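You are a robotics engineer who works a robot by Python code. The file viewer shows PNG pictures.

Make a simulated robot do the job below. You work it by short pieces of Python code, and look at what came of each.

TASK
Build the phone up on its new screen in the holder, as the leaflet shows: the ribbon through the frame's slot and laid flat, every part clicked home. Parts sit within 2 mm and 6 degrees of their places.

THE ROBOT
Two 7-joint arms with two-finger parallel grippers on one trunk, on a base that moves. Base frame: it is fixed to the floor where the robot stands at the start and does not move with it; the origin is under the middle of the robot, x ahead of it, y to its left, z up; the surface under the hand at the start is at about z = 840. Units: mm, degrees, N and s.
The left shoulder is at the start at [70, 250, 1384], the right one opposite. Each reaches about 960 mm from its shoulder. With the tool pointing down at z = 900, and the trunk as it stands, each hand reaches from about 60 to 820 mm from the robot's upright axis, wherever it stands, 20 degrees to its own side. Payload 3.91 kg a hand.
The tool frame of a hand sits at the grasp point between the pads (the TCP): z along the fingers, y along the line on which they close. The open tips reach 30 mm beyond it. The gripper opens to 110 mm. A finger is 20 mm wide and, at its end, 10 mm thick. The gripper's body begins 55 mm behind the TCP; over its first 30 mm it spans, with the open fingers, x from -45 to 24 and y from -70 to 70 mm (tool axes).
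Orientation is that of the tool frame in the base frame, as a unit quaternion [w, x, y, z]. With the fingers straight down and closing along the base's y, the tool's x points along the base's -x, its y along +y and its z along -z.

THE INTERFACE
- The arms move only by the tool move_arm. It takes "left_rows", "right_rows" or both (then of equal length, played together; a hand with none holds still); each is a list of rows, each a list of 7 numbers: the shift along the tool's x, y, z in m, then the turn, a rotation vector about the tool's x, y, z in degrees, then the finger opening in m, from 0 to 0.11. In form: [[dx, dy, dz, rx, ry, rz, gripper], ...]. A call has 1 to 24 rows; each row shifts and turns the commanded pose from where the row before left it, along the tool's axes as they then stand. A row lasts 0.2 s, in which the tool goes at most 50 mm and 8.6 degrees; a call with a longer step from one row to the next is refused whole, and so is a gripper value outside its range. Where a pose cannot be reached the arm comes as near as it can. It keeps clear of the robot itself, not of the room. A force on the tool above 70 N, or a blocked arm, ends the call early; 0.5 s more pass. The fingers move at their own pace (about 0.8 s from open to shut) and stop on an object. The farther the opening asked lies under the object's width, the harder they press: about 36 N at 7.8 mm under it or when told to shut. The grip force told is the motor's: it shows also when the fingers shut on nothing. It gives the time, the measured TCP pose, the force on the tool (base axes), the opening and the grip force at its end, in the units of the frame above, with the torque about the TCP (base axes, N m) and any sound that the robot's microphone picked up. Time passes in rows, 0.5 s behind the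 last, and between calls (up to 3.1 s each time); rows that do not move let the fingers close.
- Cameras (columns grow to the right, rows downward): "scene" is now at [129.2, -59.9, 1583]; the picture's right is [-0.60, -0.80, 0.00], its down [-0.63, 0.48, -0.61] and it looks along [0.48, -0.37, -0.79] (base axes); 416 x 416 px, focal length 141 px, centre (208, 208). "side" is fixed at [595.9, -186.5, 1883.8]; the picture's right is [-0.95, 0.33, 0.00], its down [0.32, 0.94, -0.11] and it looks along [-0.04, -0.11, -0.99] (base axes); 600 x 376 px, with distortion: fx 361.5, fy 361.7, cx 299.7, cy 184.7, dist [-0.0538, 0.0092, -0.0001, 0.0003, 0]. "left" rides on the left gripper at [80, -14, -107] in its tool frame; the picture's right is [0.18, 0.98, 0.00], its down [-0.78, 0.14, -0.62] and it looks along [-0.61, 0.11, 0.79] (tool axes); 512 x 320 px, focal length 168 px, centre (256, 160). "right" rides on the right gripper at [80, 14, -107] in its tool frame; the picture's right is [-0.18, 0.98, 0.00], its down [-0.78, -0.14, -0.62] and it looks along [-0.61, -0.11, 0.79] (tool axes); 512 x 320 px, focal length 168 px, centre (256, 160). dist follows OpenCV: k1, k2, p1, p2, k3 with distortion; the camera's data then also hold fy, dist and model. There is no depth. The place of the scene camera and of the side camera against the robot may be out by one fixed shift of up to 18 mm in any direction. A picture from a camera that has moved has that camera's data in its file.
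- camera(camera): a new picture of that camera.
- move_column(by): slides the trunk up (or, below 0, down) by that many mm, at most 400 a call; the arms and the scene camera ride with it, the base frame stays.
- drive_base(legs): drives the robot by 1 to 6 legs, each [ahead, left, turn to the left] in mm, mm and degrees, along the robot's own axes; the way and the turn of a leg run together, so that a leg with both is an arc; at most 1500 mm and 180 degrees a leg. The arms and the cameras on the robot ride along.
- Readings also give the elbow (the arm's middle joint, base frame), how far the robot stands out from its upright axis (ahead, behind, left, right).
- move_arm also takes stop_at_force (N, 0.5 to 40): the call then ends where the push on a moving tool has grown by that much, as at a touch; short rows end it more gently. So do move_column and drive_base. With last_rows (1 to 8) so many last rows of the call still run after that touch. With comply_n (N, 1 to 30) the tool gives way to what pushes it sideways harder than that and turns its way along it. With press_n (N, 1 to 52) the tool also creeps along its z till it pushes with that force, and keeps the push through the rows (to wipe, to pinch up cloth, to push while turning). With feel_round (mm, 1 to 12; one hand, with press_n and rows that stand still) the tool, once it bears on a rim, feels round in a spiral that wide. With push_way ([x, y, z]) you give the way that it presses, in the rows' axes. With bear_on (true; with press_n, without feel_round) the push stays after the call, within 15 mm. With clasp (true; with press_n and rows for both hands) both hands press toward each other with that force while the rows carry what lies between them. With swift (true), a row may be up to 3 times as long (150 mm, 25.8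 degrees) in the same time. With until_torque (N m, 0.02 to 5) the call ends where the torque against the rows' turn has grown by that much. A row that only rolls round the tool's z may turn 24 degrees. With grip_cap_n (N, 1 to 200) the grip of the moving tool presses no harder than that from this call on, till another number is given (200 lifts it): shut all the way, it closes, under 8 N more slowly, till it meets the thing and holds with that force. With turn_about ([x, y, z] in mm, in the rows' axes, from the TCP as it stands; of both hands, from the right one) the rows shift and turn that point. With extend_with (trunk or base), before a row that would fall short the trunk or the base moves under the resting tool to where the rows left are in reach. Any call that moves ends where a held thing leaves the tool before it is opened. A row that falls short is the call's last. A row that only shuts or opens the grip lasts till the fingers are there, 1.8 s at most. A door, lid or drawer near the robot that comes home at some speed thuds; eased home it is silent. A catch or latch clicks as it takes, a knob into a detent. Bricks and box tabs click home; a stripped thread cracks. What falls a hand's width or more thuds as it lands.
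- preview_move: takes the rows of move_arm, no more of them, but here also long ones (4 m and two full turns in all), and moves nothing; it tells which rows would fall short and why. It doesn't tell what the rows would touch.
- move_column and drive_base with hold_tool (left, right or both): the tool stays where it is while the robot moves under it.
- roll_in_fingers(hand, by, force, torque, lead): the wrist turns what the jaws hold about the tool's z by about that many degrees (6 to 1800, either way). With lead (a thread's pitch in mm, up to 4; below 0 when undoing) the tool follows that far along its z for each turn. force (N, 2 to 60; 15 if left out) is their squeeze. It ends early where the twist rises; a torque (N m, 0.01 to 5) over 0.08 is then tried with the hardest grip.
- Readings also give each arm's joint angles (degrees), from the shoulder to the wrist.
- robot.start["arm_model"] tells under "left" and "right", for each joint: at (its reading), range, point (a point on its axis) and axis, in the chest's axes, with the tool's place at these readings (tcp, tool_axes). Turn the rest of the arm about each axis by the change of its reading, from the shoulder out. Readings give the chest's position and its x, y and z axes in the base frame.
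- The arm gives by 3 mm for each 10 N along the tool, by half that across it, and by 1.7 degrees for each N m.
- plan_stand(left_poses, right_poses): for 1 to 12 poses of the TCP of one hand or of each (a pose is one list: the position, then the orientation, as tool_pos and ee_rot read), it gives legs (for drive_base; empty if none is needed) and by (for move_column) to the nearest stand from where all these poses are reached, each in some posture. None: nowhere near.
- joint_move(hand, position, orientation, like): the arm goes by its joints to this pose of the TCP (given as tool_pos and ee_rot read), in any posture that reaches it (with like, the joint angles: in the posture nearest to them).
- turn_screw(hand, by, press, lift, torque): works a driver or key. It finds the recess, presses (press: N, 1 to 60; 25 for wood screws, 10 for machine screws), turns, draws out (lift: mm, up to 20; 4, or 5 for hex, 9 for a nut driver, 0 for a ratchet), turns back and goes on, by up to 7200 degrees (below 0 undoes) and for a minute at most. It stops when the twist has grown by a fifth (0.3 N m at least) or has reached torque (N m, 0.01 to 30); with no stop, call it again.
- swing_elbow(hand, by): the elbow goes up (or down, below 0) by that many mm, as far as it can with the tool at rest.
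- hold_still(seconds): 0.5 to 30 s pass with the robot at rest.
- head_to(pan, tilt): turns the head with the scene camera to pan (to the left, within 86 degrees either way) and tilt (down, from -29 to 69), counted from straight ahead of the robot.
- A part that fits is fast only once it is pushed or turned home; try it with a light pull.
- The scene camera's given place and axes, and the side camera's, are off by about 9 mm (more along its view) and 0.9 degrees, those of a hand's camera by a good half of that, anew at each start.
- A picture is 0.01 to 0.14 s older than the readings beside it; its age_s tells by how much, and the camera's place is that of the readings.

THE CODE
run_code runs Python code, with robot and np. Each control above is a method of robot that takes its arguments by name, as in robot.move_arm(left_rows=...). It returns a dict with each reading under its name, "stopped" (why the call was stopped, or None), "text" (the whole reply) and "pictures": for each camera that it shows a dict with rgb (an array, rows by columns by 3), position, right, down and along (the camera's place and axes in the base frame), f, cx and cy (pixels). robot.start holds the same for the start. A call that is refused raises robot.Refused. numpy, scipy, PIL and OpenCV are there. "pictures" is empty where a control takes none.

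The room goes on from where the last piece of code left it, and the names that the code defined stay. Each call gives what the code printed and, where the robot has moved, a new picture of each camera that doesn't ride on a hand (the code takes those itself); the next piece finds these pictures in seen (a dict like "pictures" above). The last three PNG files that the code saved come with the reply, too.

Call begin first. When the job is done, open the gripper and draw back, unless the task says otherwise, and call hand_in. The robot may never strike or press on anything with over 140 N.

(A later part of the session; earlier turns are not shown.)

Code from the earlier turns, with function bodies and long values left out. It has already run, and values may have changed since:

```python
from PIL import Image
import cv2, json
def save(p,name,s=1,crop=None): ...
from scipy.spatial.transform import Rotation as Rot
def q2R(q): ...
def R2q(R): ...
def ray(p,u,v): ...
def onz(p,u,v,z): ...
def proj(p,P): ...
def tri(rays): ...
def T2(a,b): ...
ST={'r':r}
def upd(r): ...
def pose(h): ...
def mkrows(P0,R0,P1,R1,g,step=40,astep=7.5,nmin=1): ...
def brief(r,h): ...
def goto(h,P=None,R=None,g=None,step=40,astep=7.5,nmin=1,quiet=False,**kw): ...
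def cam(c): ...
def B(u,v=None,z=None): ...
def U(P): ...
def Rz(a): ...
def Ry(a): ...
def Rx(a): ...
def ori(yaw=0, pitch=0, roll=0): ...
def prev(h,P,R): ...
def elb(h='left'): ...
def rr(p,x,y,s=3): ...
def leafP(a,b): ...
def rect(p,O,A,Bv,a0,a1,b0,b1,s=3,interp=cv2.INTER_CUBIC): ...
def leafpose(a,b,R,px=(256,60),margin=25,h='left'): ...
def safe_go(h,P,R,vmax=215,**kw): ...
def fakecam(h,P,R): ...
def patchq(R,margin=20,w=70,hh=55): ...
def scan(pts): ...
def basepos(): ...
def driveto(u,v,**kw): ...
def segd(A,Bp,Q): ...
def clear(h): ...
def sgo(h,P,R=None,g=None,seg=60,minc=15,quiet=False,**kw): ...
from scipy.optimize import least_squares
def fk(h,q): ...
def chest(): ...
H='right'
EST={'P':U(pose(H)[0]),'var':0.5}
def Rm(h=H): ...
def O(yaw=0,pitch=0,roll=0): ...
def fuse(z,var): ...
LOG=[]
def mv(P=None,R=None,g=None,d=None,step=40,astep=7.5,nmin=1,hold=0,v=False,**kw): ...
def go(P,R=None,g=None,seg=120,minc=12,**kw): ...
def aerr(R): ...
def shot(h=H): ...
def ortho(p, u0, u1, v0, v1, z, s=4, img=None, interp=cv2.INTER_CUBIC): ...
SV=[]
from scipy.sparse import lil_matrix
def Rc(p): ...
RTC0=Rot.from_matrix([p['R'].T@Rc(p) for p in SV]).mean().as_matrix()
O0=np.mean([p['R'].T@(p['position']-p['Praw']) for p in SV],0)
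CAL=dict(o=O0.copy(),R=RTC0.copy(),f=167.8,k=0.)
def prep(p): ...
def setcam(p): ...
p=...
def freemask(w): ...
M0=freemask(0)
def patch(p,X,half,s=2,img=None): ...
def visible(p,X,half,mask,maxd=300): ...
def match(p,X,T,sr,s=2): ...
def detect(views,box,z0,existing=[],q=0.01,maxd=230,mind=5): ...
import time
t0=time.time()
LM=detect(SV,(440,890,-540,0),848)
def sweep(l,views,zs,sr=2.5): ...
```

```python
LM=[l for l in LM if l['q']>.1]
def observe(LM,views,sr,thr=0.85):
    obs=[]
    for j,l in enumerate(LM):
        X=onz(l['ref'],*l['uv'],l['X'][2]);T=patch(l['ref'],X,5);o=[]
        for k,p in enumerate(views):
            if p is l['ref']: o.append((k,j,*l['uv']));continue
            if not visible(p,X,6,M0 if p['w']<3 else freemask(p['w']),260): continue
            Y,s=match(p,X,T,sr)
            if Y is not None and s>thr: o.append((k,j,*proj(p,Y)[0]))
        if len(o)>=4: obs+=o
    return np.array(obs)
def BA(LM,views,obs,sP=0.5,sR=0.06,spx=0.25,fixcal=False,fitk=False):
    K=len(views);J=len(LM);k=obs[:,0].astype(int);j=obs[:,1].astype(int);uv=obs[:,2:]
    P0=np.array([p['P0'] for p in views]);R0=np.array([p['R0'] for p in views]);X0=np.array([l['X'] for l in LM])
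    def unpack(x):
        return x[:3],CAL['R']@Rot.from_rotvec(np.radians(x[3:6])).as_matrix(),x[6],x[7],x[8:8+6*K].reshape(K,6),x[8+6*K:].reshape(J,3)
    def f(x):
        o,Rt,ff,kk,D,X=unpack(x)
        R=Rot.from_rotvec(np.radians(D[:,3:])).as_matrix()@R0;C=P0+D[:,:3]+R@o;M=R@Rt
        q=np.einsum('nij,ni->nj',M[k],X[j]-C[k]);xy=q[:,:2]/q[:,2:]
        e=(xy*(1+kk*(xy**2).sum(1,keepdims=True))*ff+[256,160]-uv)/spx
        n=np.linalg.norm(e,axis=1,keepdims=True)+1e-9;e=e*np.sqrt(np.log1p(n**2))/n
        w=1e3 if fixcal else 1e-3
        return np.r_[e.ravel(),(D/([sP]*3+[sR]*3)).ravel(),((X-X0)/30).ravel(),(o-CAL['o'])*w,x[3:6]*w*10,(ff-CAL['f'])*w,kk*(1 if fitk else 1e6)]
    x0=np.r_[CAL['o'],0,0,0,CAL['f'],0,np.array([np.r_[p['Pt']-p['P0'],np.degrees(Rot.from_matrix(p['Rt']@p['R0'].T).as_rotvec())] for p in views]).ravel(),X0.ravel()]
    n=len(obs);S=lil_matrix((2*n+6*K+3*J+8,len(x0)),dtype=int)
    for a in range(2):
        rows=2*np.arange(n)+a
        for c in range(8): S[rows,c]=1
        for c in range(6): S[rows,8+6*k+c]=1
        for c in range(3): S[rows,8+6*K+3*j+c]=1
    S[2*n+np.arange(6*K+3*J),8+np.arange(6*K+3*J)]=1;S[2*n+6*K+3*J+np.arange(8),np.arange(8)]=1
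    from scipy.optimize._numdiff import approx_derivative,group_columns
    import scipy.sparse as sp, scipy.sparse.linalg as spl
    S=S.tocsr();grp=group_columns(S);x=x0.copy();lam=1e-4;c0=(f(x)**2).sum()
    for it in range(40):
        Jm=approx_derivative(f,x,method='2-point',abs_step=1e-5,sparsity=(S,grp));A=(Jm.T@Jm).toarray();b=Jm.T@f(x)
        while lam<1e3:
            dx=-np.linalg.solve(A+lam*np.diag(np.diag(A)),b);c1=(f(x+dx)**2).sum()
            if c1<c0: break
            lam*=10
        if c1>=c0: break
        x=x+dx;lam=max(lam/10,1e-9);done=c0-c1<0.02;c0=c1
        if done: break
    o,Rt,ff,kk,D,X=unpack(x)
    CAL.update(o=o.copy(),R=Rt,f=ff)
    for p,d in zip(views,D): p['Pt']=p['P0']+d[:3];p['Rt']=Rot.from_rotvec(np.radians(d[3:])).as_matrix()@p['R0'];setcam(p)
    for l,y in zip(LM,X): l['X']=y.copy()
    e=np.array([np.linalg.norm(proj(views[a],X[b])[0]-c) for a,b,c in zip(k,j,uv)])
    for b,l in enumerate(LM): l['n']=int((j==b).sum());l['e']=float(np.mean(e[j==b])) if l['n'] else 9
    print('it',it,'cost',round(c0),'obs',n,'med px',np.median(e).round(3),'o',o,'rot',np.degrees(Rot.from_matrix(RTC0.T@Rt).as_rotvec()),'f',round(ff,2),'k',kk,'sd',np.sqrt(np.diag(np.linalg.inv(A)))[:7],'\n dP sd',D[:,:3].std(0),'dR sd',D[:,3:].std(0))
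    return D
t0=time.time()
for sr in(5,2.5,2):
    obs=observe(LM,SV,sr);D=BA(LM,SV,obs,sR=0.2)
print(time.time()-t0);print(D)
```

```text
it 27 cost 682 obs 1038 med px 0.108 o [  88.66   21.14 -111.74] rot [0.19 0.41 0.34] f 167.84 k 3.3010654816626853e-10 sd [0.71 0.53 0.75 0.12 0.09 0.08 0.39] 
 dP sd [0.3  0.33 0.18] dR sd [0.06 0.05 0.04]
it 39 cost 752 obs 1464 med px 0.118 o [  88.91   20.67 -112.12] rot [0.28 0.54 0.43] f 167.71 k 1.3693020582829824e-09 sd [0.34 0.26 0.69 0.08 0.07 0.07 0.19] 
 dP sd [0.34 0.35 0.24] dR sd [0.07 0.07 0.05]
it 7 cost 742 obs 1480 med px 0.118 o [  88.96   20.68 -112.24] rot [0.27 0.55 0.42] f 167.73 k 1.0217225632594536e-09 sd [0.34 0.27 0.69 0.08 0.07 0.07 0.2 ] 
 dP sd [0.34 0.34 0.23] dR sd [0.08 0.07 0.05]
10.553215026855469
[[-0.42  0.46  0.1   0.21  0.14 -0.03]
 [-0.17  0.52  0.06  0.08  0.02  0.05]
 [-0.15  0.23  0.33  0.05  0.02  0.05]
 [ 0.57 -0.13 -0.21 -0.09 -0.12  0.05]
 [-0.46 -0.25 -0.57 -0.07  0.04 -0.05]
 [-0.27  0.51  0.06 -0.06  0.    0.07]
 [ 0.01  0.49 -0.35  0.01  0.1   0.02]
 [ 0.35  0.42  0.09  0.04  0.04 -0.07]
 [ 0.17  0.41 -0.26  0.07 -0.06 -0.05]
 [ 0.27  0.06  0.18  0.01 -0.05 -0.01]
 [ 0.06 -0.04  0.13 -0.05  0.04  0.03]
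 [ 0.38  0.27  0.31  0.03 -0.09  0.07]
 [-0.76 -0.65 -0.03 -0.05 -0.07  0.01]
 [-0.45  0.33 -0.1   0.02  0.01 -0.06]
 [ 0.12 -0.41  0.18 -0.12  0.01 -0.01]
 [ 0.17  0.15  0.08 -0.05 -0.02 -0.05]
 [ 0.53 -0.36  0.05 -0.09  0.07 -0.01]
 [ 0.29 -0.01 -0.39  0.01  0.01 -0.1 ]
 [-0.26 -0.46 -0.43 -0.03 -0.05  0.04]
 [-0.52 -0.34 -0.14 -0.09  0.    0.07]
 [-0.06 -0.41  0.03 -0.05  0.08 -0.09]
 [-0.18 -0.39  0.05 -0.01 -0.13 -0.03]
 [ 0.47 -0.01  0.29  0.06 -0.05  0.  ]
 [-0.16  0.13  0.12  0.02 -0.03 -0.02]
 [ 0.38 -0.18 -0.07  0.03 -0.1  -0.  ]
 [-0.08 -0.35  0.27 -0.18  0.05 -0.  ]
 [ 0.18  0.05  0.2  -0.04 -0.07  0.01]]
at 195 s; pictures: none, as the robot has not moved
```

```python
from PIL import ImageDraw,ImageFont
LM=[l for l in LM if l['n']>=4 and l['e']<0.35];print(len(LM))
try: FONT=ImageFont.load_default(size=13)
except: FONT=ImageFont.load_default()
def mosaic(views,u0,u1,v0,v1,z,s=3,pw=6):
    acc=0;W=0
    for p in views:
        im=ortho(p,u0,u1,v0,v1,z,s).astype(np.float32)
        mk=cv2.erode(freemask(p['w']),np.ones((5,5)),borderValue=0).astype(np.float32);mk=cv2.blur(mk,(7,7))**3
        m=ortho(p,u0,u1,v0,v1,z,s,mk,cv2.INTER_LINEAR)
        vv,uu=np.meshgrid(v1-(np.arange(im.shape[1])+.5)/s,u1-(np.arange(im.shape[0])+.5)/s)
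        d=np.stack([uu,vv,np.full_like(uu,z)],-1)-p['position'];dep=np.maximum(d@p['along'],1)
        area=dep**3/abs(d[...,2]);w=m*(2e4/np.maximum(area,3e3))**(pw/2)*(abs(d[...,2])/np.linalg.norm(d,axis=-1))**pw
        acc=acc+im*w[...,None];W=W+w
    return np.clip(acc/(W[...,None]+1e-12),0,255).astype(np.uint8)
def annotate(im,u0,u1,v0,v1,s,grid=10,pts=[],lines=[],gl=False):
    im=Image.fromarray(im);d=ImageDraw.Draw(im)
    xy=lambda P:((v1-P[1])*s,(u1-P[0])*s)
    if grid:
        for u in np.arange(np.ceil(u0/grid)*grid,u1,grid): y=(u1-u)*s;d.line([0,y,im.width if gl else 8,y],fill=(255,255,0));d.text((10,y-7),'%g'%u,fill=(255,255,0),font=FONT,stroke_width=1,stroke_fill=0)
        for v in np.arange(np.ceil(v0/grid)*grid,v1,grid): x=(v1-v)*s;d.line([x,0,x,im.height if gl else 8],fill=(255,255,0));d.text((x-14,10),'%g'%v,fill=(255,255,0),font=FONT,stroke_width=1,stroke_fill=0)
    for P,t in pts: x,y=xy(P);d.ellipse([x-2,y-2,x+2,y+2],fill=(255,0,255));d.text((x+3,y),t,fill=(255,255,0),font=FONT,stroke_width=1,stroke_fill=0)
    for L_,c in lines: d.line([xy(P) for P in L_],fill=c)
    return im
bx=(440,890,-540,-230)
annotate(mosaic(SV,*bx,848,4),*bx,4,20,[(l['X'],'%.1f'%(l['X'][2]-800)) for l in LM]).save('a.png')
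bx=(600,890,-250,10)
annotate(mosaic(SV,*bx,848,4),*bx,4,20,[(l['X'],'%.1f'%(l['X'][2]-800)) for l in LM]).save('b.png')
go([520,-400,930],O(0))
def tproj(X):
    q=(np.atleast_2d(X)-CAL['o'])@CAL['R'];return q[:,:2]/q[:,2:]*CAL['f']+[256,160]
FP=[]
for g in(0,12,30,60,100):
    mv(g=g,hold=3);FP.append(prep(shot()))
ims=[]
for p in FP[:3]:
    s=8;c=(215,115,285,200);im=Image.fromarray(p['rgb']).crop(c).resize(((c[2]-c[0])*s,(c[3]-c[1])*s),Image.BICUBIC);d=ImageDraw.Draw(im)
    for sg in(-1,1):
        w=p['w']/2
        for L_ in([[10,sg*w,0],[10,sg*w,30],[10,sg*(w+10),30],[10,sg*(w+10),0]],[[10,sg*w,30],[-10,sg*w,30],[-10,sg*w,0]]):
            d.line([tuple(x) for x in (tproj(L_)-c[:2])*s],fill=(255,0,0))
    ims.append(np.rot90(np.array(im),2))
save(np.hstack(ims),'c.png');print([p['w'] for p in FP])
```

```text
162
[0.2, 11.8, 30.2, 59.8, 99.9]
at 204 s; pictures: scene, side, a.png, b.png, c.png
```

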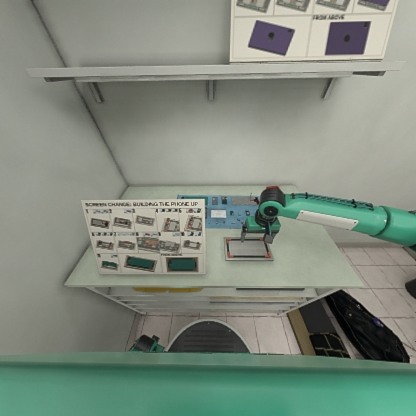

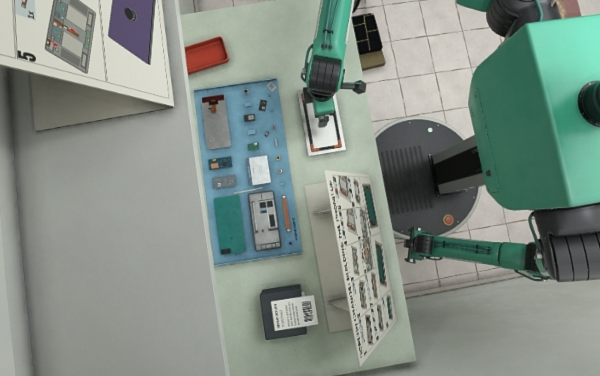

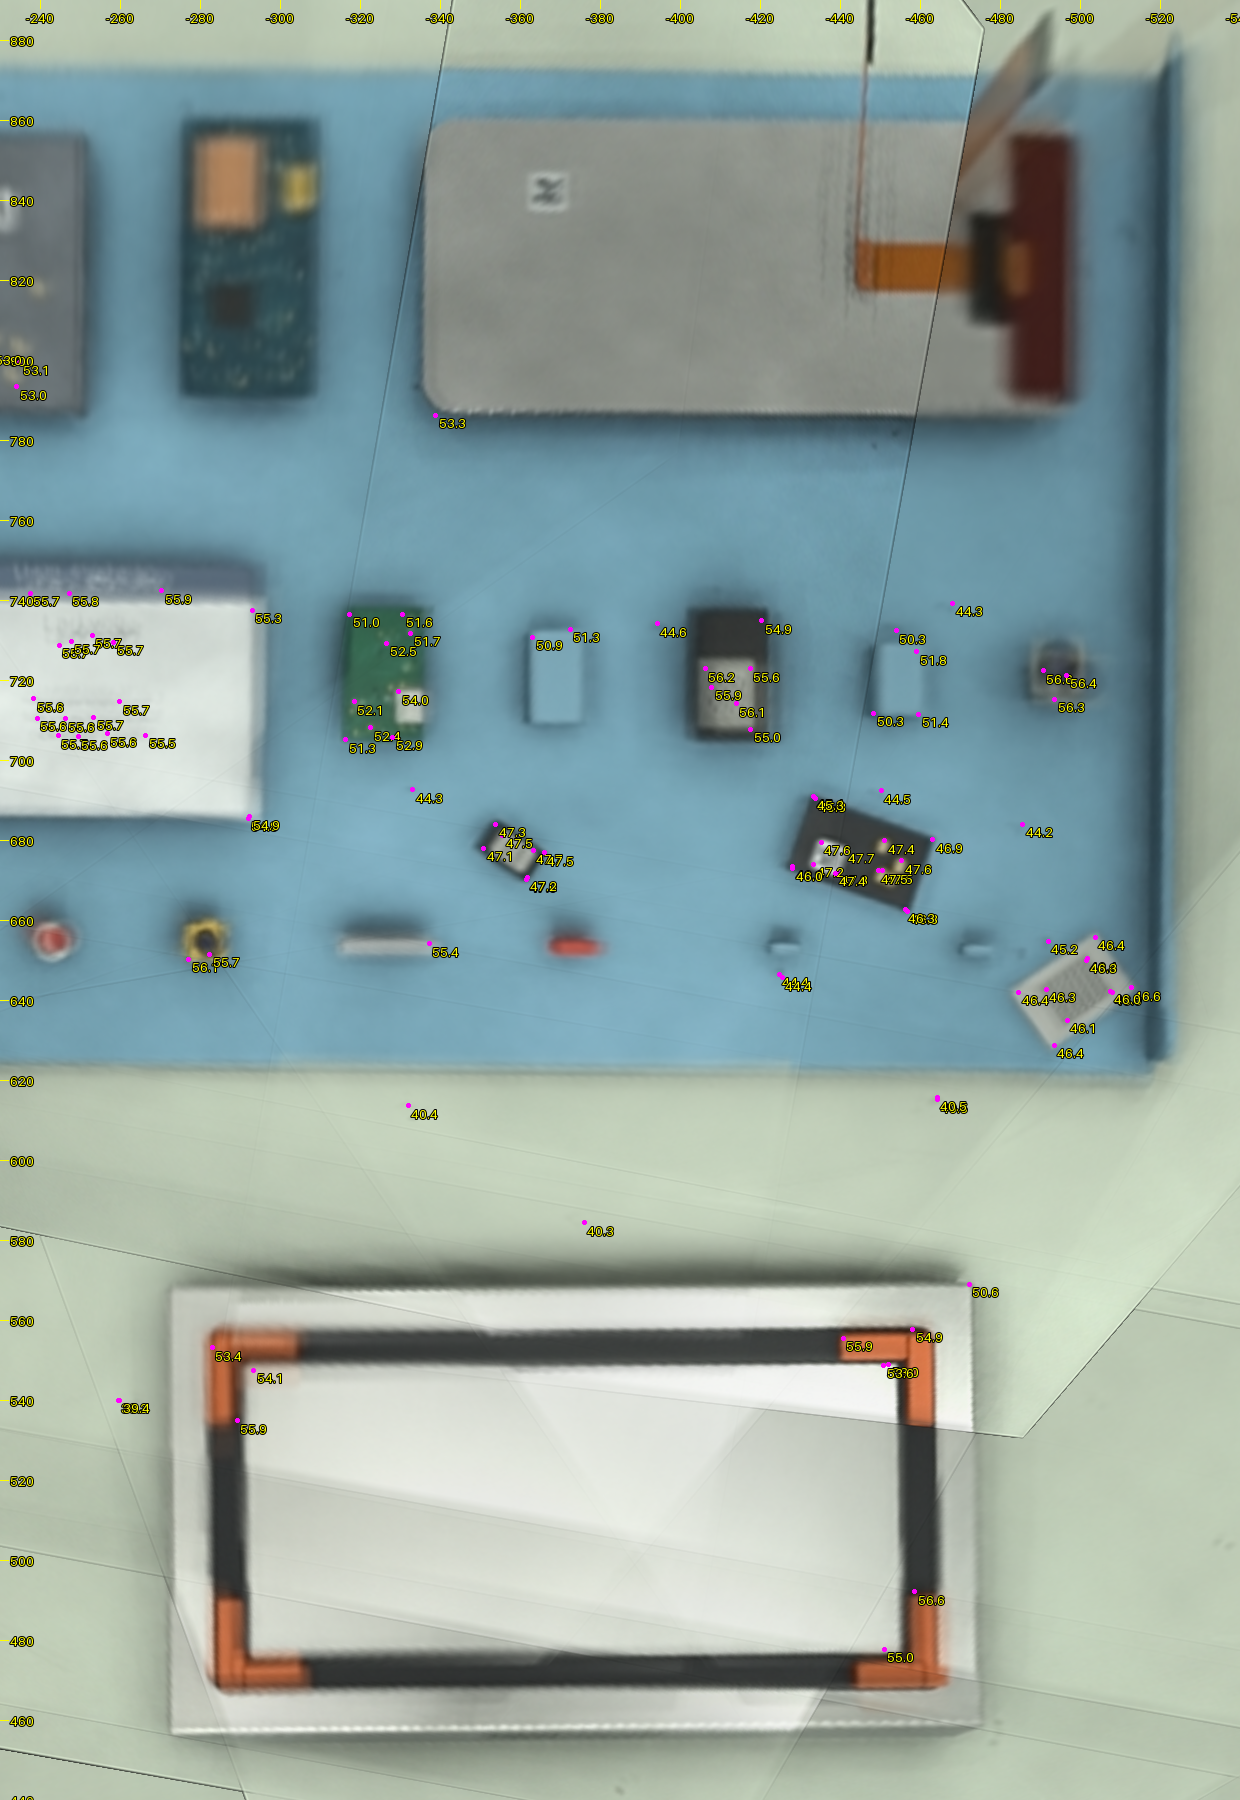

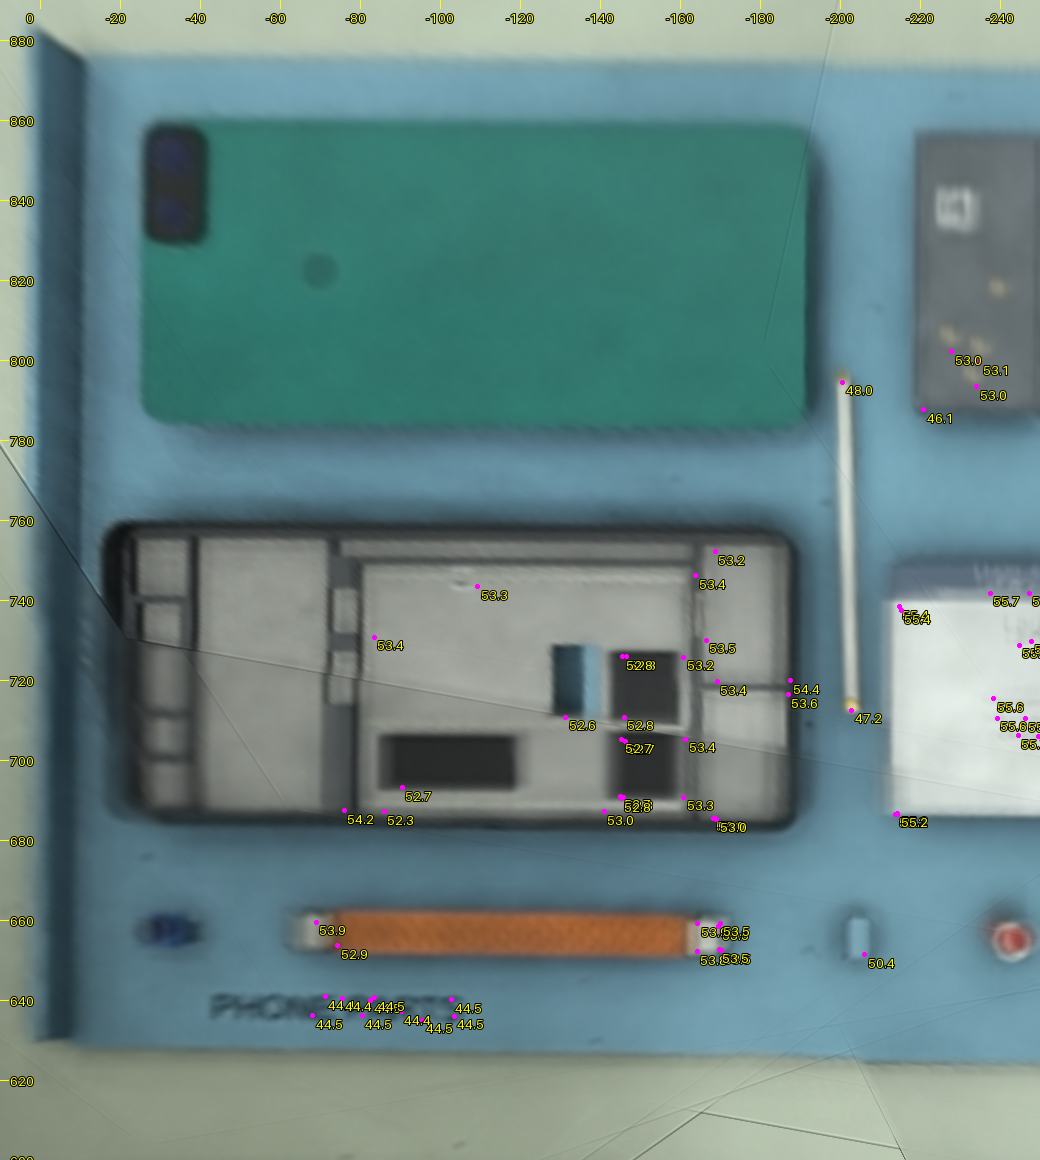

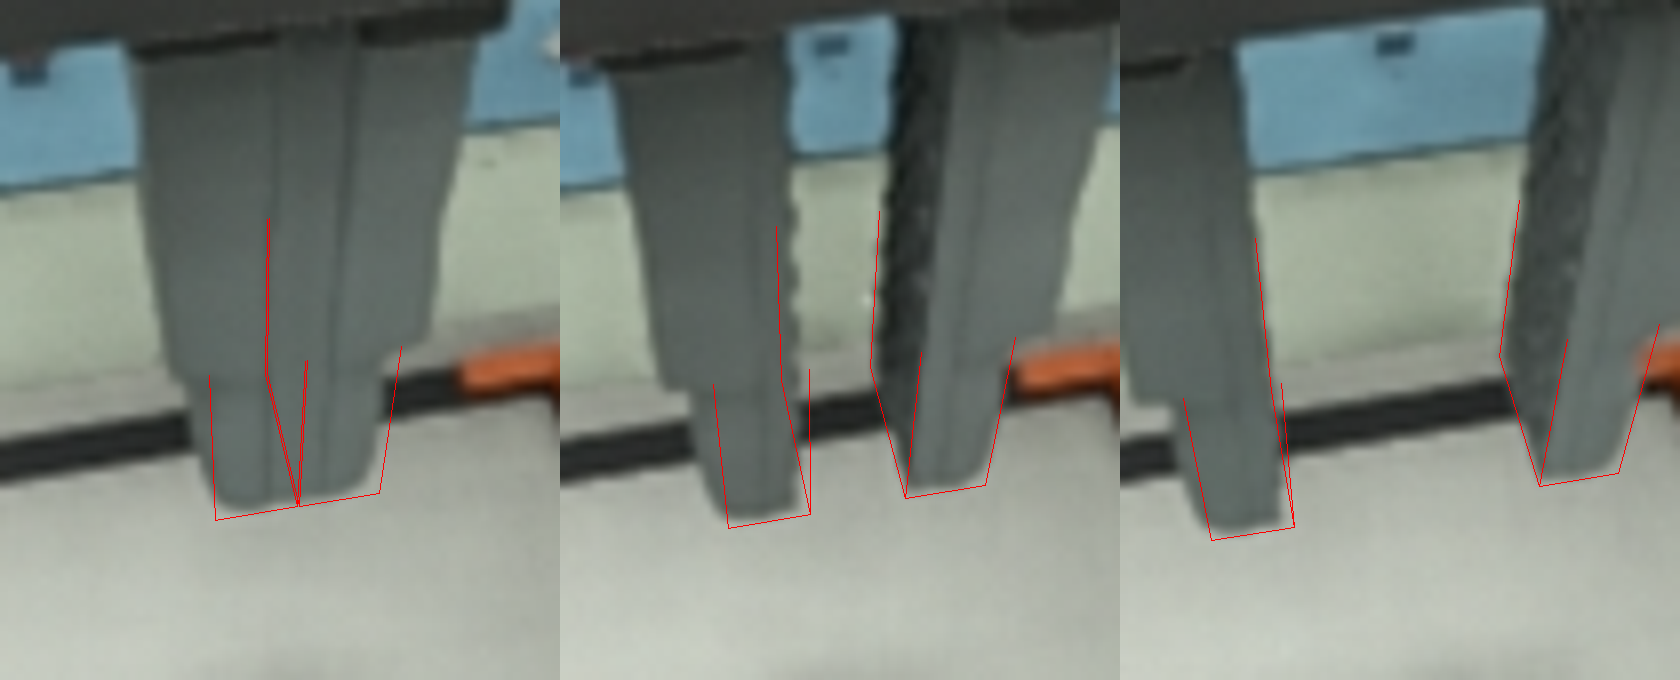

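```python
from scipy.ndimage import map_coordinates,gaussian_filter1d
def solvepose(p,resfun,sP=0.6,sR=0.07):
    def ap(x):
        p['Pt']=p['P0']+x[:3];p['Rt']=Rot.from_rotvec(np.radians(x[3:6])).as_matrix()@p['R0'];setcam(p)
    def f(x):
        ap(x);e=resfun(p);return np.r_[e*np.sqrt(np.log1p(e**2+1e-12)/(e**2+1e-12)),x[:3]/sP,x[3:]/sR]
    s=least_squares(f,np.r_[p['Pt']-p['P0'],0,0,0],diff_step=None,x_scale=[1,1,1,.2,.2,.2]);ap(s.x)
    C=np.linalg.inv(s.jac.T@s.jac);return s.x,np.sqrt(np.diag(C))[:3]
def edgeobs(p,A,Bp,ch,sr=1.5,ds=2.0,pol=0,mask=None,ming=4):
    # edge from A to Bp; pol>0: channel rises to the left of A->B (seen from above)
    A=np.array(A,float);Bp=np.array(Bp,float);Ln=np.linalg.norm(Bp-A);t=(Bp-A)/Ln;nrm=np.cross([0,0,1],t)
    n=max(2,int(Ln/ds));ts=(np.arange(n)+.5)/n;offs=np.arange(-sr-1,sr+1.01,0.2)
    key='ch%s'%(ch,)
    if key not in p: p[key]=p['rgb'].astype(np.float32)@np.array(ch,np.float32)
    if mask is None:
        if 'mask' not in p: p['mask']=cv2.erode(freemask(p['w']),np.ones((3,3)),borderValue=0)
        mask=p['mask']
    out=[]
    for a in ts:
        X=A+(Bp-A)*a;d=X-p['position']
        if d@p['along']<30 or np.linalg.norm(d)>280: continue
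        G=X+offs[:,None,None]*nrm+np.linspace(-.35,.35,3)[None,:,None]*t*Ln/n
        uv=proj(p,G.reshape(-1,3))
        if uv.min()<1 or uv[:,0].max()>511 or uv[:,1].max()>319 or not mask[uv[:,1].astype(int),uv[:,0].astype(int)].all(): continue
        pr_=map_coordinates(p[key],[uv[:,1]-.5,uv[:,0]-.5],order=1).reshape(len(offs),3).mean(1)
        g=gaussian_filter1d(pr_,2.5,order=1,mode='nearest')/0.2;g=g*pol if pol else abs(g)
        i=5+g[5:-5].argmax()
        if g[i]<ming or g[i]<g[i-1] or g[i]<g[i+1]: continue
        o=offs[i]+0.2*0.5*(g[i-1]-g[i+1])/(g[i-1]-2*g[i]+g[i+1]-1e-9)
        out.append(proj(p,X+o*nrm)[0])
    return np.array(out).reshape(-1,2)
def edgeres(p,A,Bp,uv):
    a,b=proj(p,np.array([A,Bp],float));t=(b-a)/np.linalg.norm(b-a);return (uv-a)@np.array([-t[1],t[0]])
GRAY=(.33,.34,.33)
def TF(c,yaw,X): return np.array([c[0],c[1],0])+np.atleast_2d(np.array(X,float))@Rz(yaw).T
def fitedges(views,model,x0,srs=(2.5,1.5,1.0),free=None,facing=0,v=True,prior=None):
    # model(x) -> list of (A,B,ch,pol); facing=+1: only views from the left side of A->B ... ; 0: all
    x=np.array(x0,float);free=list(range(len(x))) if free is None else free
    for sr in srs:
        E=model(x);ob=[]
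        for p in views:
            for i,e in enumerate(E):
                A,Bp,ch,pol=e[:4];fc=e[4] if len(e)>4 else facing
                if fc:
                    nrm=np.cross([0,0,1],Bp-A);nrm/=np.linalg.norm(nrm)
                    if fc*(p['position']-A)@nrm<-5: continue
                uv=edgeobs(p,A,Bp,ch,sr,pol=pol)
                if len(uv): ob.append((p,i,uv))
        def f(y):
            xx=x.copy();xx[free]=y;E=model(xx)
            return np.r_[np.concatenate([edgeres(p,E[i][0],E[i][1],uv)/np.sqrt(max(1,len(uv)/8)) for p,i,uv in ob]),(y-np.array(x0,float)[free])*(0.01 if prior is None else np.array(prior)[free])]
        s=least_squares(f,x[free],loss='soft_l1',f_scale=.2);x[free]=s.x
    if v: print('fit',x,'med px',np.median(abs(s.fun)).round(3),'n',[sum(len(uv) for p,j,uv in ob if j==i) for i in range(len(E))])
    return x
def rectE(c,yaw,a,b,z,ch,pol,ins=0,fc=0):
    # a: size along u, b: along v; edges run counter-clockwise, so left = inside
    h,k=a/2,b/2;i=ins
    S=[([h,-k+i,z],[h,k-i,z]),([h-i,k,z],[-h+i,k,z]),([-h,k-i,z],[-h,-k+i,z]),([-h+i,-k,z],[h-i,-k,z])]
    return [(*TF(c,yaw,s),ch,pol,fc) for s in S]
HV=[SV[i] for i in(0,1,2,3,24,25,26)]
# band: inner top edge is seen as the outline from outside, the foot of the wall from inside
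def mh(x):
    c=x[:2];y=x[2]
    return rectE(c,y,x[3],x[4],x[5],GRAY,1,20,-1)+rectE(c,y,x[3],x[4],x[6],GRAY,1,20,1)+rectE(c,y,x[7],x[8],x[5],GRAY,-1,25,1)
xh=fitedges(HV,mh,[513,-373,0.7,73,165,853.5,852,88,180])
ORG=(1,-.5,-.5)
def cornersE(c,y,ai,bi,ao,bo,L_,z):
    E=[]
    for su in(1,-1):
        for sv in(1,-1):
            pts=[([ao/2,bo/2-L_+1],[ao/2,bo/2-1]),([ao/2-1,bo/2],[ao/2-L_+1,bo/2]),([ao/2-L_,bo/2-1],[ao/2-L_,bi/2+1]),([ao/2-L_+1,bi/2],[ai/2-1,bi/2]),([ai/2,bi/2-1],[ai/2,bo/2-L_+1]),([ai/2+1,bo/2-L_],[ao/2-1,bo/2-L_])]
            for A,Bp in pts:
                A,Bp=TF(c,y,[[su*A[0],sv*A[1],z],[su*Bp[0],sv*Bp[1],z]])
                if su*sv<0: A,Bp=Bp,A
                E.append((A,Bp,ORG,1,1))
    return E
xo=fitedges(HV,lambda x:cornersE(x[:2],*x[2:]),[513,-373,.7,76,167,88,179,22,856.5])
```

```text
fit [ 512.76 -373.09    0.52   72.79  161.33  852.41  852.19   90.55  179.76] med px 0.053 n [0, 16, 180, 0, 357, 89, 81, 94, 375, 108, 127, 111]
fit [ 512.7  -373.14    0.53   75.76  164.4    88.04  177.12   22.37  855.93] med px 0.101 n [60, 60, 2, 7, 0, 2, 60, 60, 2, 0, 0, 0, 20, 40, 8, 7, 21, 2, 20, 48, 6, 0, 14, 0]
at 204 s; pictures: none, as the robot has not moved
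```

```python
def crop(p,X,half=(60,40),s=6):
    u,v=proj(p,np.array(X,float))[0];M=np.array([[-s,0,(u-.5+half[0])*s],[0,-s,(v-.5+half[1])*s]])
    return cv2.warpAffine(p['rgb'],M,(int(2*half[0]*s),int(2*half[1]*s)),flags=cv2.INTER_CUBIC)
def vcam(p,X,fov=50,n=(900,600),up=(0,0,1)):
    # virtual pinhole view aimed at X; fov = width in mm at X
    X=np.array(X,float);a=X-p['position'];D=np.linalg.norm(a);a/=D;r=np.cross(a,up);r/=np.linalg.norm(r);d=np.cross(a,r)
    xx,yy=np.meshgrid((np.arange(n[0])+.5-n[0]/2)*fov/n[0],(np.arange(n[1])+.5-n[1]/2)*fov/n[0])
    uv=proj(p,(X+xx[...,None]*r+yy[...,None]*d).reshape(-1,3)).reshape(n[1],n[0],2).astype(np.float32)-.5
    return cv2.remap(p['rgb'],uv[...,0],uv[...,1],cv2.INTER_CUBIC),dict(position=p['position'],right=r,down=d,along=a,f=D*n[0]/fov,cx=n[0]/2,cy=n[1]/2)
mv(g=0)
OB=[]
go([540,-420,915],O(0,50),hold=1);OB.append(prep(shot()));print(ST['r']['right_joint angles'],OB[-1]['position'],clear(H))
go([720,-400,940],O(0,50),hold=1);OB.append(prep(shot()))
go([750,-400,905],O(0,50),hold=1);OB.append(prep(shot()));print(ST['r']['right_joint angles'],OB[-1]['position'],clear(H))
save(np.rot90(OB[0]['rgb'],2).copy(),'a.png',3)
save(np.rot90(OB[2]['rgb'],2).copy(),'b.png',3)
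```

```text
[60.7, 57.2, -95.2, 134.6, 6.5, -77.1, 91.8] [ 396.86 -399.07  918.28] {'fore': np.float64(203.91367766875157), 'upper': np.float64(443.5819420538992), 'hand': np.float64(155.84697389510063), 'cam': np.float64(192.7938620881415), 'wall': np.float64(1065.7111177438446), 'table': np.float64(204.0999999999999)}
[68.2, 41.9, -90.2, 99.9, 20.7, -60.3, 79.4] [ 606.37 -379.14  908.25] {'fore': np.float64(183.3979431083042), 'upper': np.float64(416.6742251219163), 'hand': np.float64(153.3979431083042), 'cam': np.float64(226.43798345032002), 'wall': np.float64(994.4863175804041), 'table': np.float64(201.5)}
at 211 s; pictures: scene, side, a.png, b.png
```

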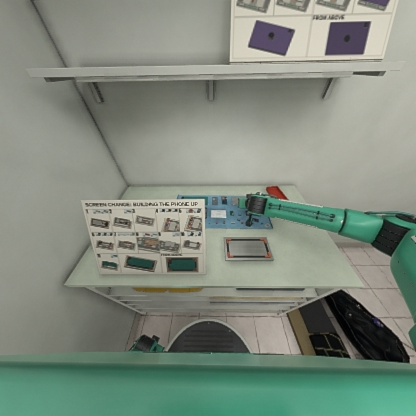

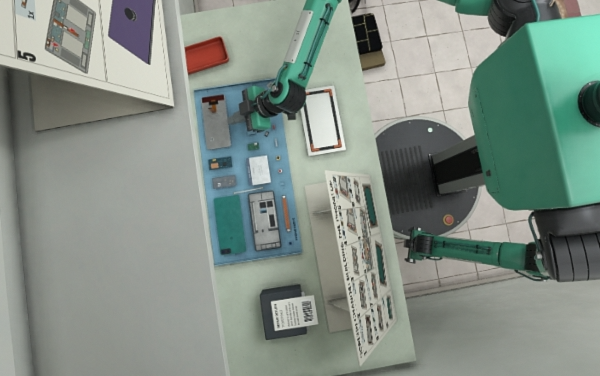

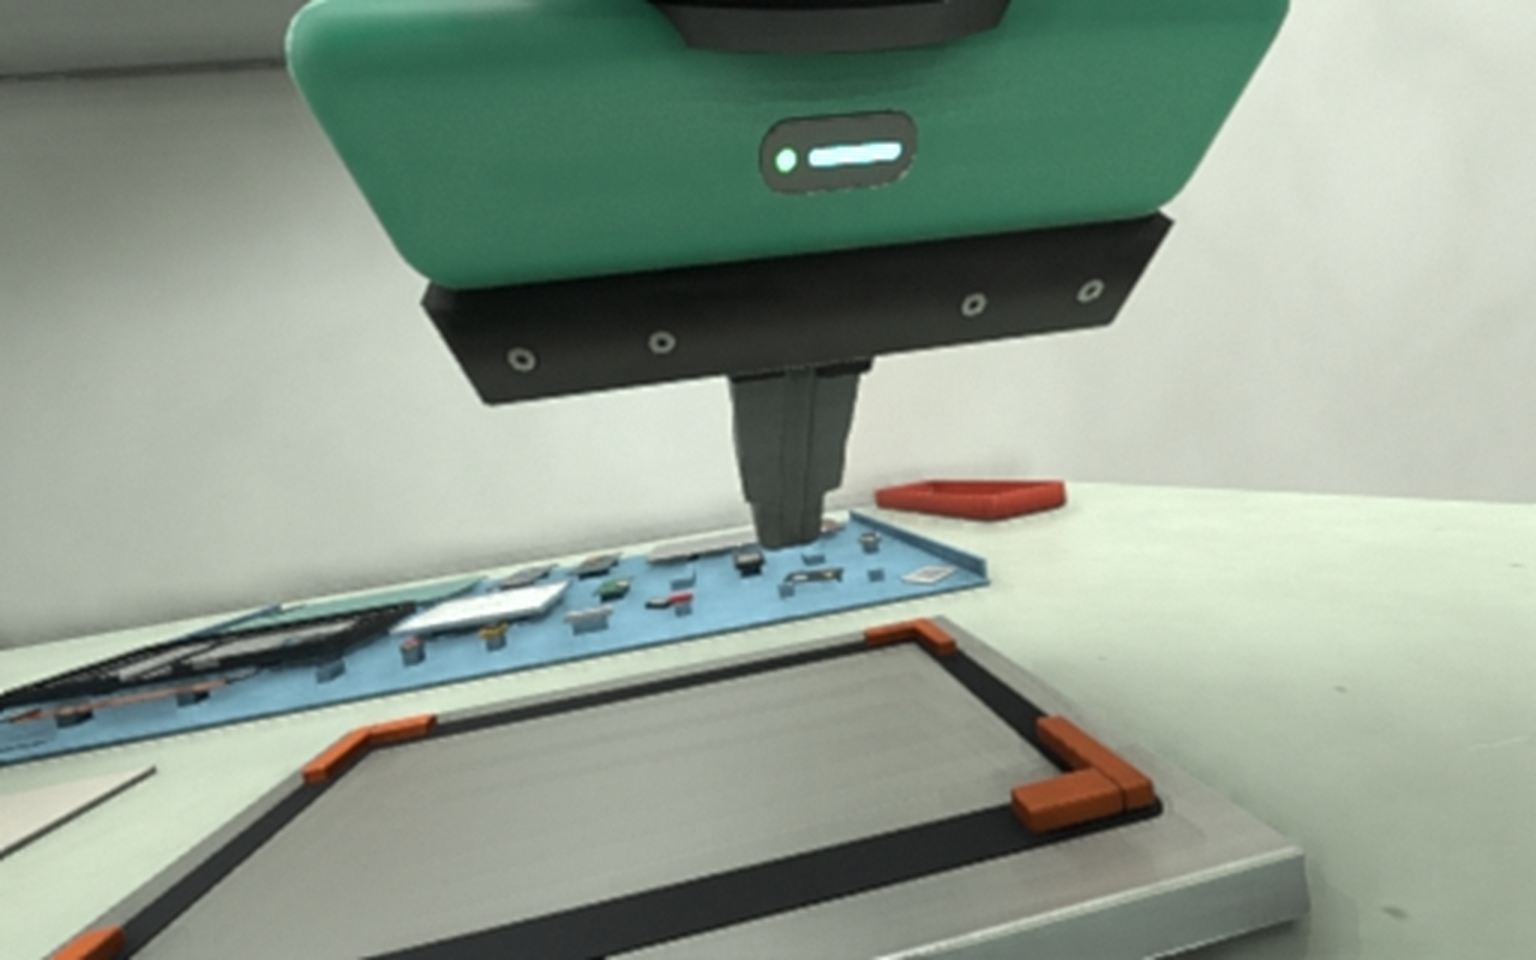

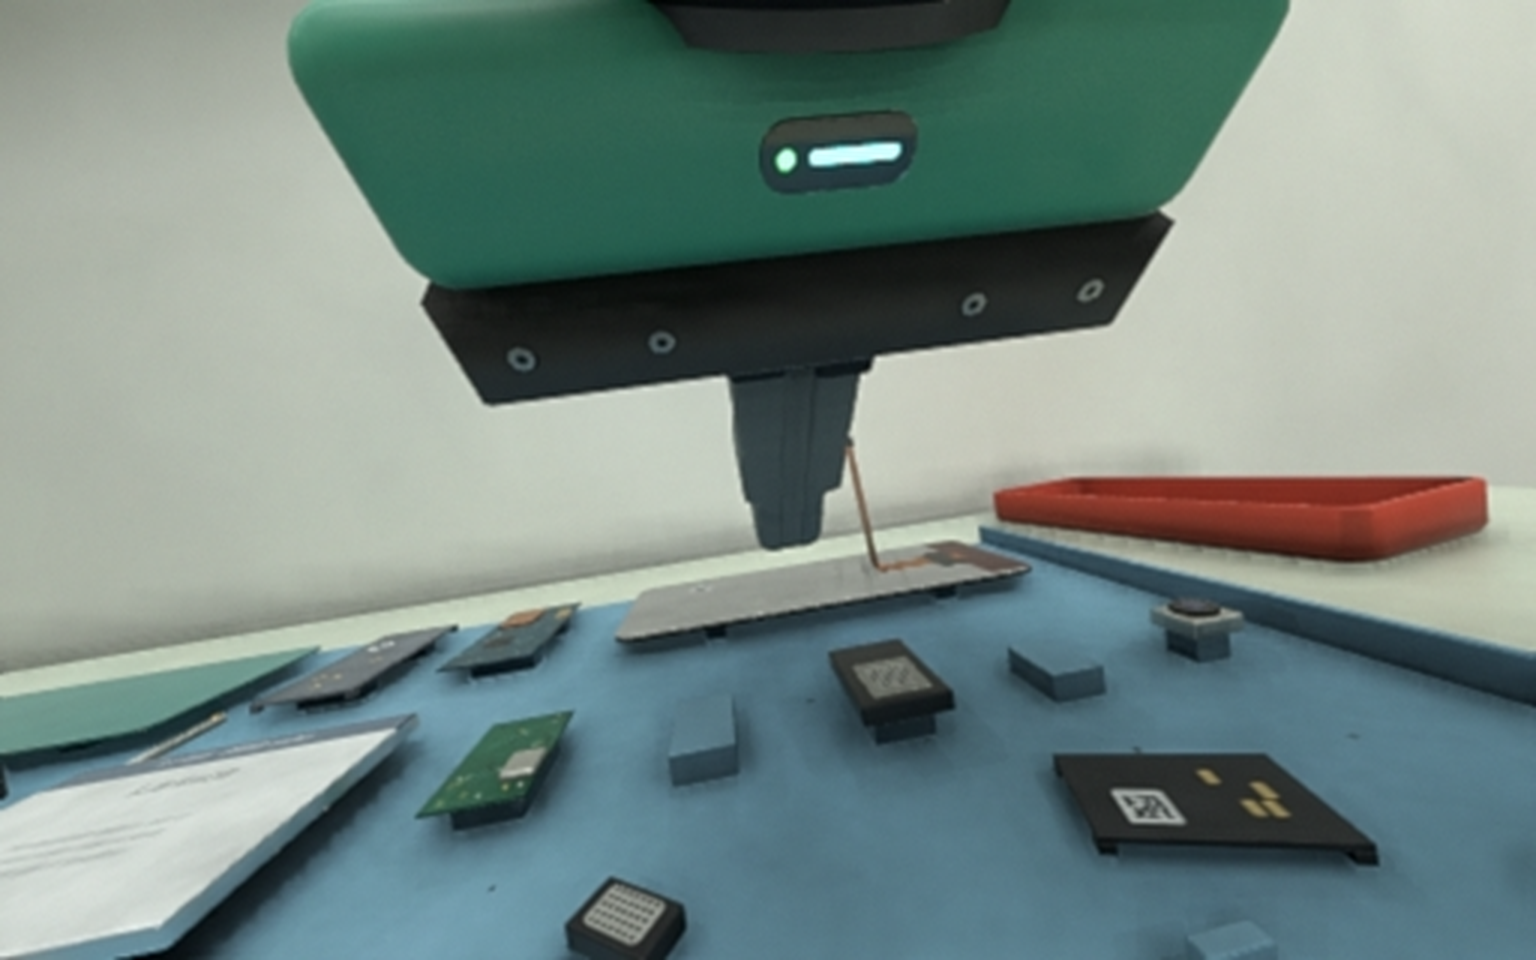

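```python
def lmobs(p,LMs,sr=2.0,thr=0.8,maxd=260):
    mk=freemask(p['w']) if 'mask' not in p else p['mask'];Xs=[];uv=[]
    for l in LMs:
        X=l['X']
        if not visible(p,X,6,mk,maxd): continue
        if 'T' not in l: l['T']=patch(l['ref'],X,5)
        Y,s=match(p,X,l['T'],sr)
        if Y is not None and s>thr: Xs.append(X);uv.append(proj(p,Y)[0])
    return np.array(Xs).reshape(-1,3),np.array(uv).reshape(-1,2)
EDG=[]
def locate(p,fuse_=True,v=False,edges=None,lms=None):
    prep(p);edges=EDG if edges is None else edges
    for sr in(2.5,1.2):
        Xs,uv=lmobs(p,LM if lms is None else lms,sr if sr>2 else 1.5);eo=[]
        for A,Bp,ch,pol,fc in edges:
            nrm=np.cross([0,0,1],Bp-A);nrm/=np.linalg.norm(nrm)
            if fc and fc*(p['position']-A)@nrm<-5: continue
            o=edgeobs(p,A,Bp,ch,min(sr,1.8),pol=pol,ds=3)
            if len(o): eo.append((A,Bp,o))
        def res(p):
            a=[np.zeros(0)]
            if len(Xs): a.append(((proj(p,Xs)-uv)/0.25).ravel())
            a+=[edgeres(p,A,Bp,o)/0.2/np.sqrt(max(1,len(o)/5)) for A,Bp,o in eo]
            return np.concatenate(a)
        x,sd=solvepose(p,res)
    p['sd']=sd
    if v: print('loc',p['Pt'],'d',x,'sd',sd,'lm',len(Xs),'edges',len(eo),'med',np.median(abs(res(p))).round(2) if len(res(p)) else None)
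    if fuse_ and sd.max()<0.45:
        # position equivalent to the vision pose
        EST['P']=p['Pt']+Rot.from_rotvec(np.radians(0*x[3:])).apply([0,0,0]);EST['var']=0.03
    return p
for p in OB: locate(p,False,True)
xh=fitedges(HV+[OB[0]],mh,xh)
xo=fitedges(HV+[OB[0]],lambda x:cornersE(x[:2],*x[2:]),xo)
SVs=[SV[i] for i in(7,8,9,10,11,16,17,18,19,20,22,23)]
BLUE=(1,0,-1)
xs=fitedges(SVs+OB[1:],lambda x:rectE(x[:2],x[2],x[3],x[4],x[5],BLUE,1,10,1),[822,-417,-.5,72,161,853.4],srs=(3,2,1.2))
bx=(775,870,-510,-325)
annotate(mosaic([SV[10],SV[9],SV[8]],*bx,xs[5],7),*bx,7,10,lines=[(e[:2],(255,0,0)) for e in rectE(xs[:2],xs[2],xs[3],xs[4],xs[5],0,0)]).save('a.png')
im,vc=vcam(OB[0],[474,-450,853],70,(1200,700));save(im,'b.png')
```

```text
loc [ 539.99 -419.95  914.16] d [0. 0. 0. 0. 0. 0.] sd [0.6 0.6 0.6] lm 0 edges 0 med None
loc [ 720.02 -400.68  939.81] d [ 0.41 -0.4   0.22 -0.03 -0.01  0.01] sd [0.18 0.14 0.17] lm 10 edges 0 med 0.27
loc [ 749.64 -400.84  904.5 ] d [ 0.19 -0.37  0.09 -0.   -0.    0.  ] sd [0.46 0.2  0.38] lm 1 edges 0 med 0.07
fit [ 512.69 -373.01    0.52   72.75  161.13  852.99  852.49   90.3   179.3 ] med px 0.066 n [0, 16, 224, 0, 417, 105, 81, 111, 437, 128, 127, 130]
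fit [ 512.67 -373.09    0.53   75.65  164.27   87.83  176.74   22.23  856.4 ] med px 0.136 n [70, 61, 2, 7, 0, 2, 70, 70, 2, 0, 0, 0, 20, 40, 10, 7, 18, 2, 20, 58, 8, 0, 18, 0]
fit [ 820.44 -415.81   -0.58   71.22  160.25  852.56] med px 0.06 n [185, 119, 0, 54]
at 211 s; pictures: a.png, b.png
```

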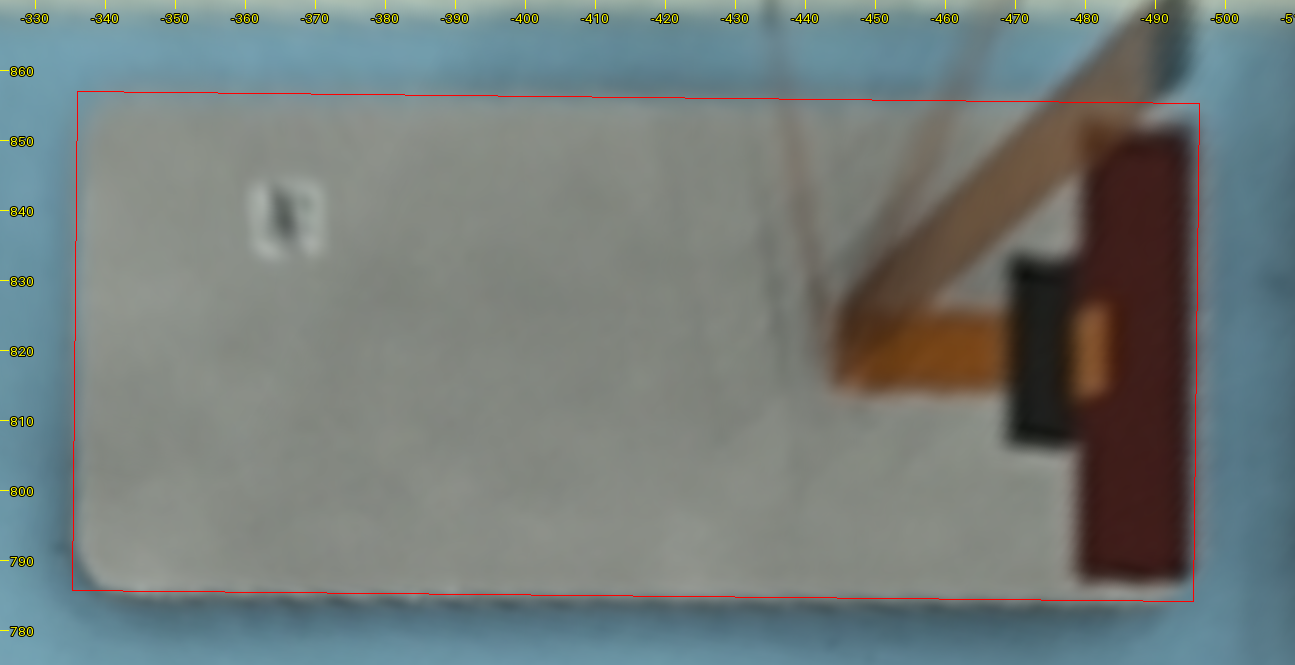

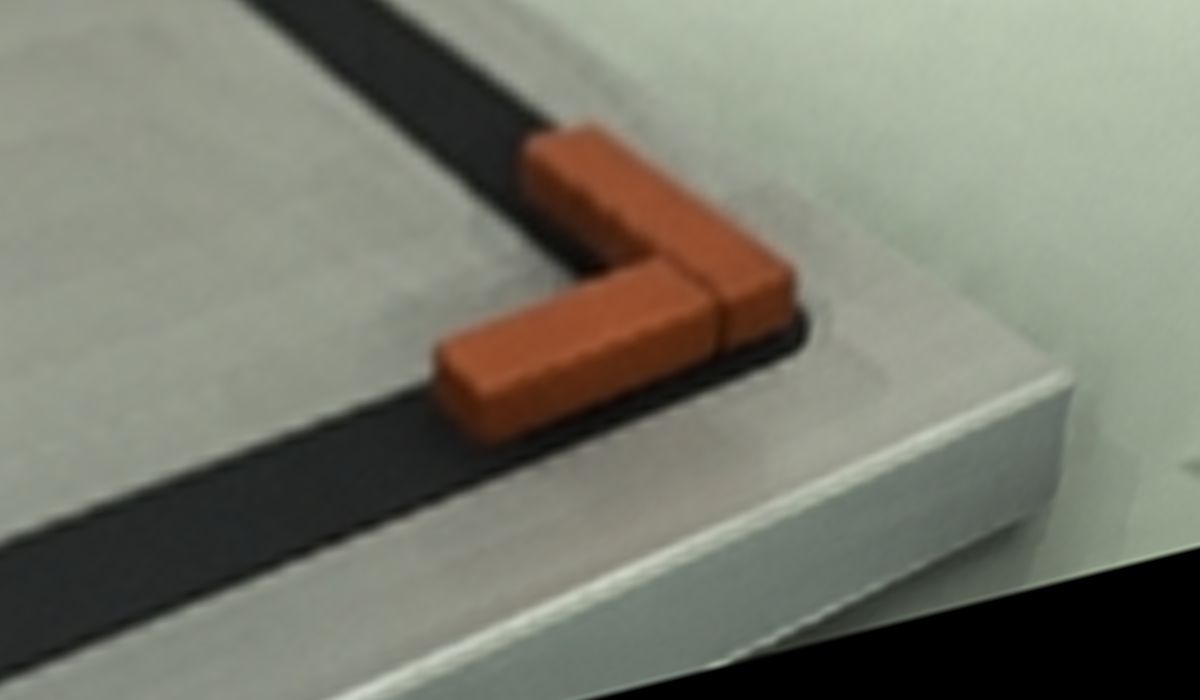

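```python
EDG=[e for e in mh(xh)]+cornersE(xo[:2],*xo[2:])
def look(v=True,**kw):
    return locate(shot(),v=v,**kw)
def settle(R,tol=0.15):
    for i in range(3):
        if abs(aerr(R)).max()<tol: break
        mv(R=R,hold=1)
def meanF(t=0.6):
    r=upd(robot.hold_still(seconds=t));return U(r['right_mean force'])
def touch(dz,f=2.0,step=1.0):
    r=mv(d=[0,0,-dz],step=step,stop_at_force=f);F=meanF();p=look(False);print('touch: vis z %.2f read z %.2f cam z %.2f'%(p['Pt'][2],p['Praw'][2],p['Pc'][2]),'F',F,'sd',p['sd']);return p,F
go([640,-400,950],O(0,20));go([512,-373,895],O(0));settle(O(0));p=look()
mv([512,-373,886],O(0),hold=1);p=look()
p,F=touch(6,2,0.5);print(LOG[-1])
```

```text
loc [ 511.57 -372.02  894.85] d [-0.36 -0.   -0.13  0.    0.   -0.  ] sd [0.24 0.6  0.57] lm 0 edges 2 med 1.49
loc [ 512.24 -373.33  885.83] d [ 0.03 -0.15 -0.05 -0.01  0.    0.01] sd [0.22 0.32 0.47] lm 1 edges 2 med 1.22
touch: vis z 880.11 read z 880.50 cam z 879.95 F [ 0.08 -0.03  0.19] sd [0.23 0.6  0.56]
time_s: 219.4
left_tool_pos: [197.9, 36.8, 406.6]
left_ee_rot: [-0.009, 0.249, 0.968, 0.031]
left_ft_force: [0.5, -0.1, 0.6]
left_wrist_torque: [0.01, 0.0, 0.01]
left_gripper_width: 110.1
left_grasp_force: 0.0
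left_joint angles: [-27.7, 12.3, -15.3, 75.2, 0.4, -47.1, 0.3]
left_elbow: [-26.8, 137.6, 869.4]
right_tool_pos: [435.5, -459.1, 880.5]
right_ee_rot: [0.001, 0.092, 0.996, 0.001]
right_ft_force: [0.2, -0.1, 0.9]
right_wrist_torque: [0.0, -0.04, -0.02]
right_gripper_width: 0.0
right_grasp_force: 27.9
right_joint angles: [70.2, 45.3, -91.9, 118.2, 69.9, -82.4, 74.7]
right_elbow: [254.9, -781.3, 1128.4]
right joints allow a turn about the tool's z of: [100.0, -250.0]
trunk travel left (down, up): [-659.0, 281.0]
robot x, y, heading: [10.4, -207.0, -10.2]
stands out: [514.0, 290.0, 400.0, 590.0]
chest position: [8.4, -208.1, 1226.5]
chest axes: [[0.984, -0.178, -0.0019], [0.178, 0.984, 0.0004], [0.0018, -0.0007, 1.0]]
head pan, tilt: [-0.1, 45.0]
stops so far: 1
at 220 s; pictures: scene, side
```

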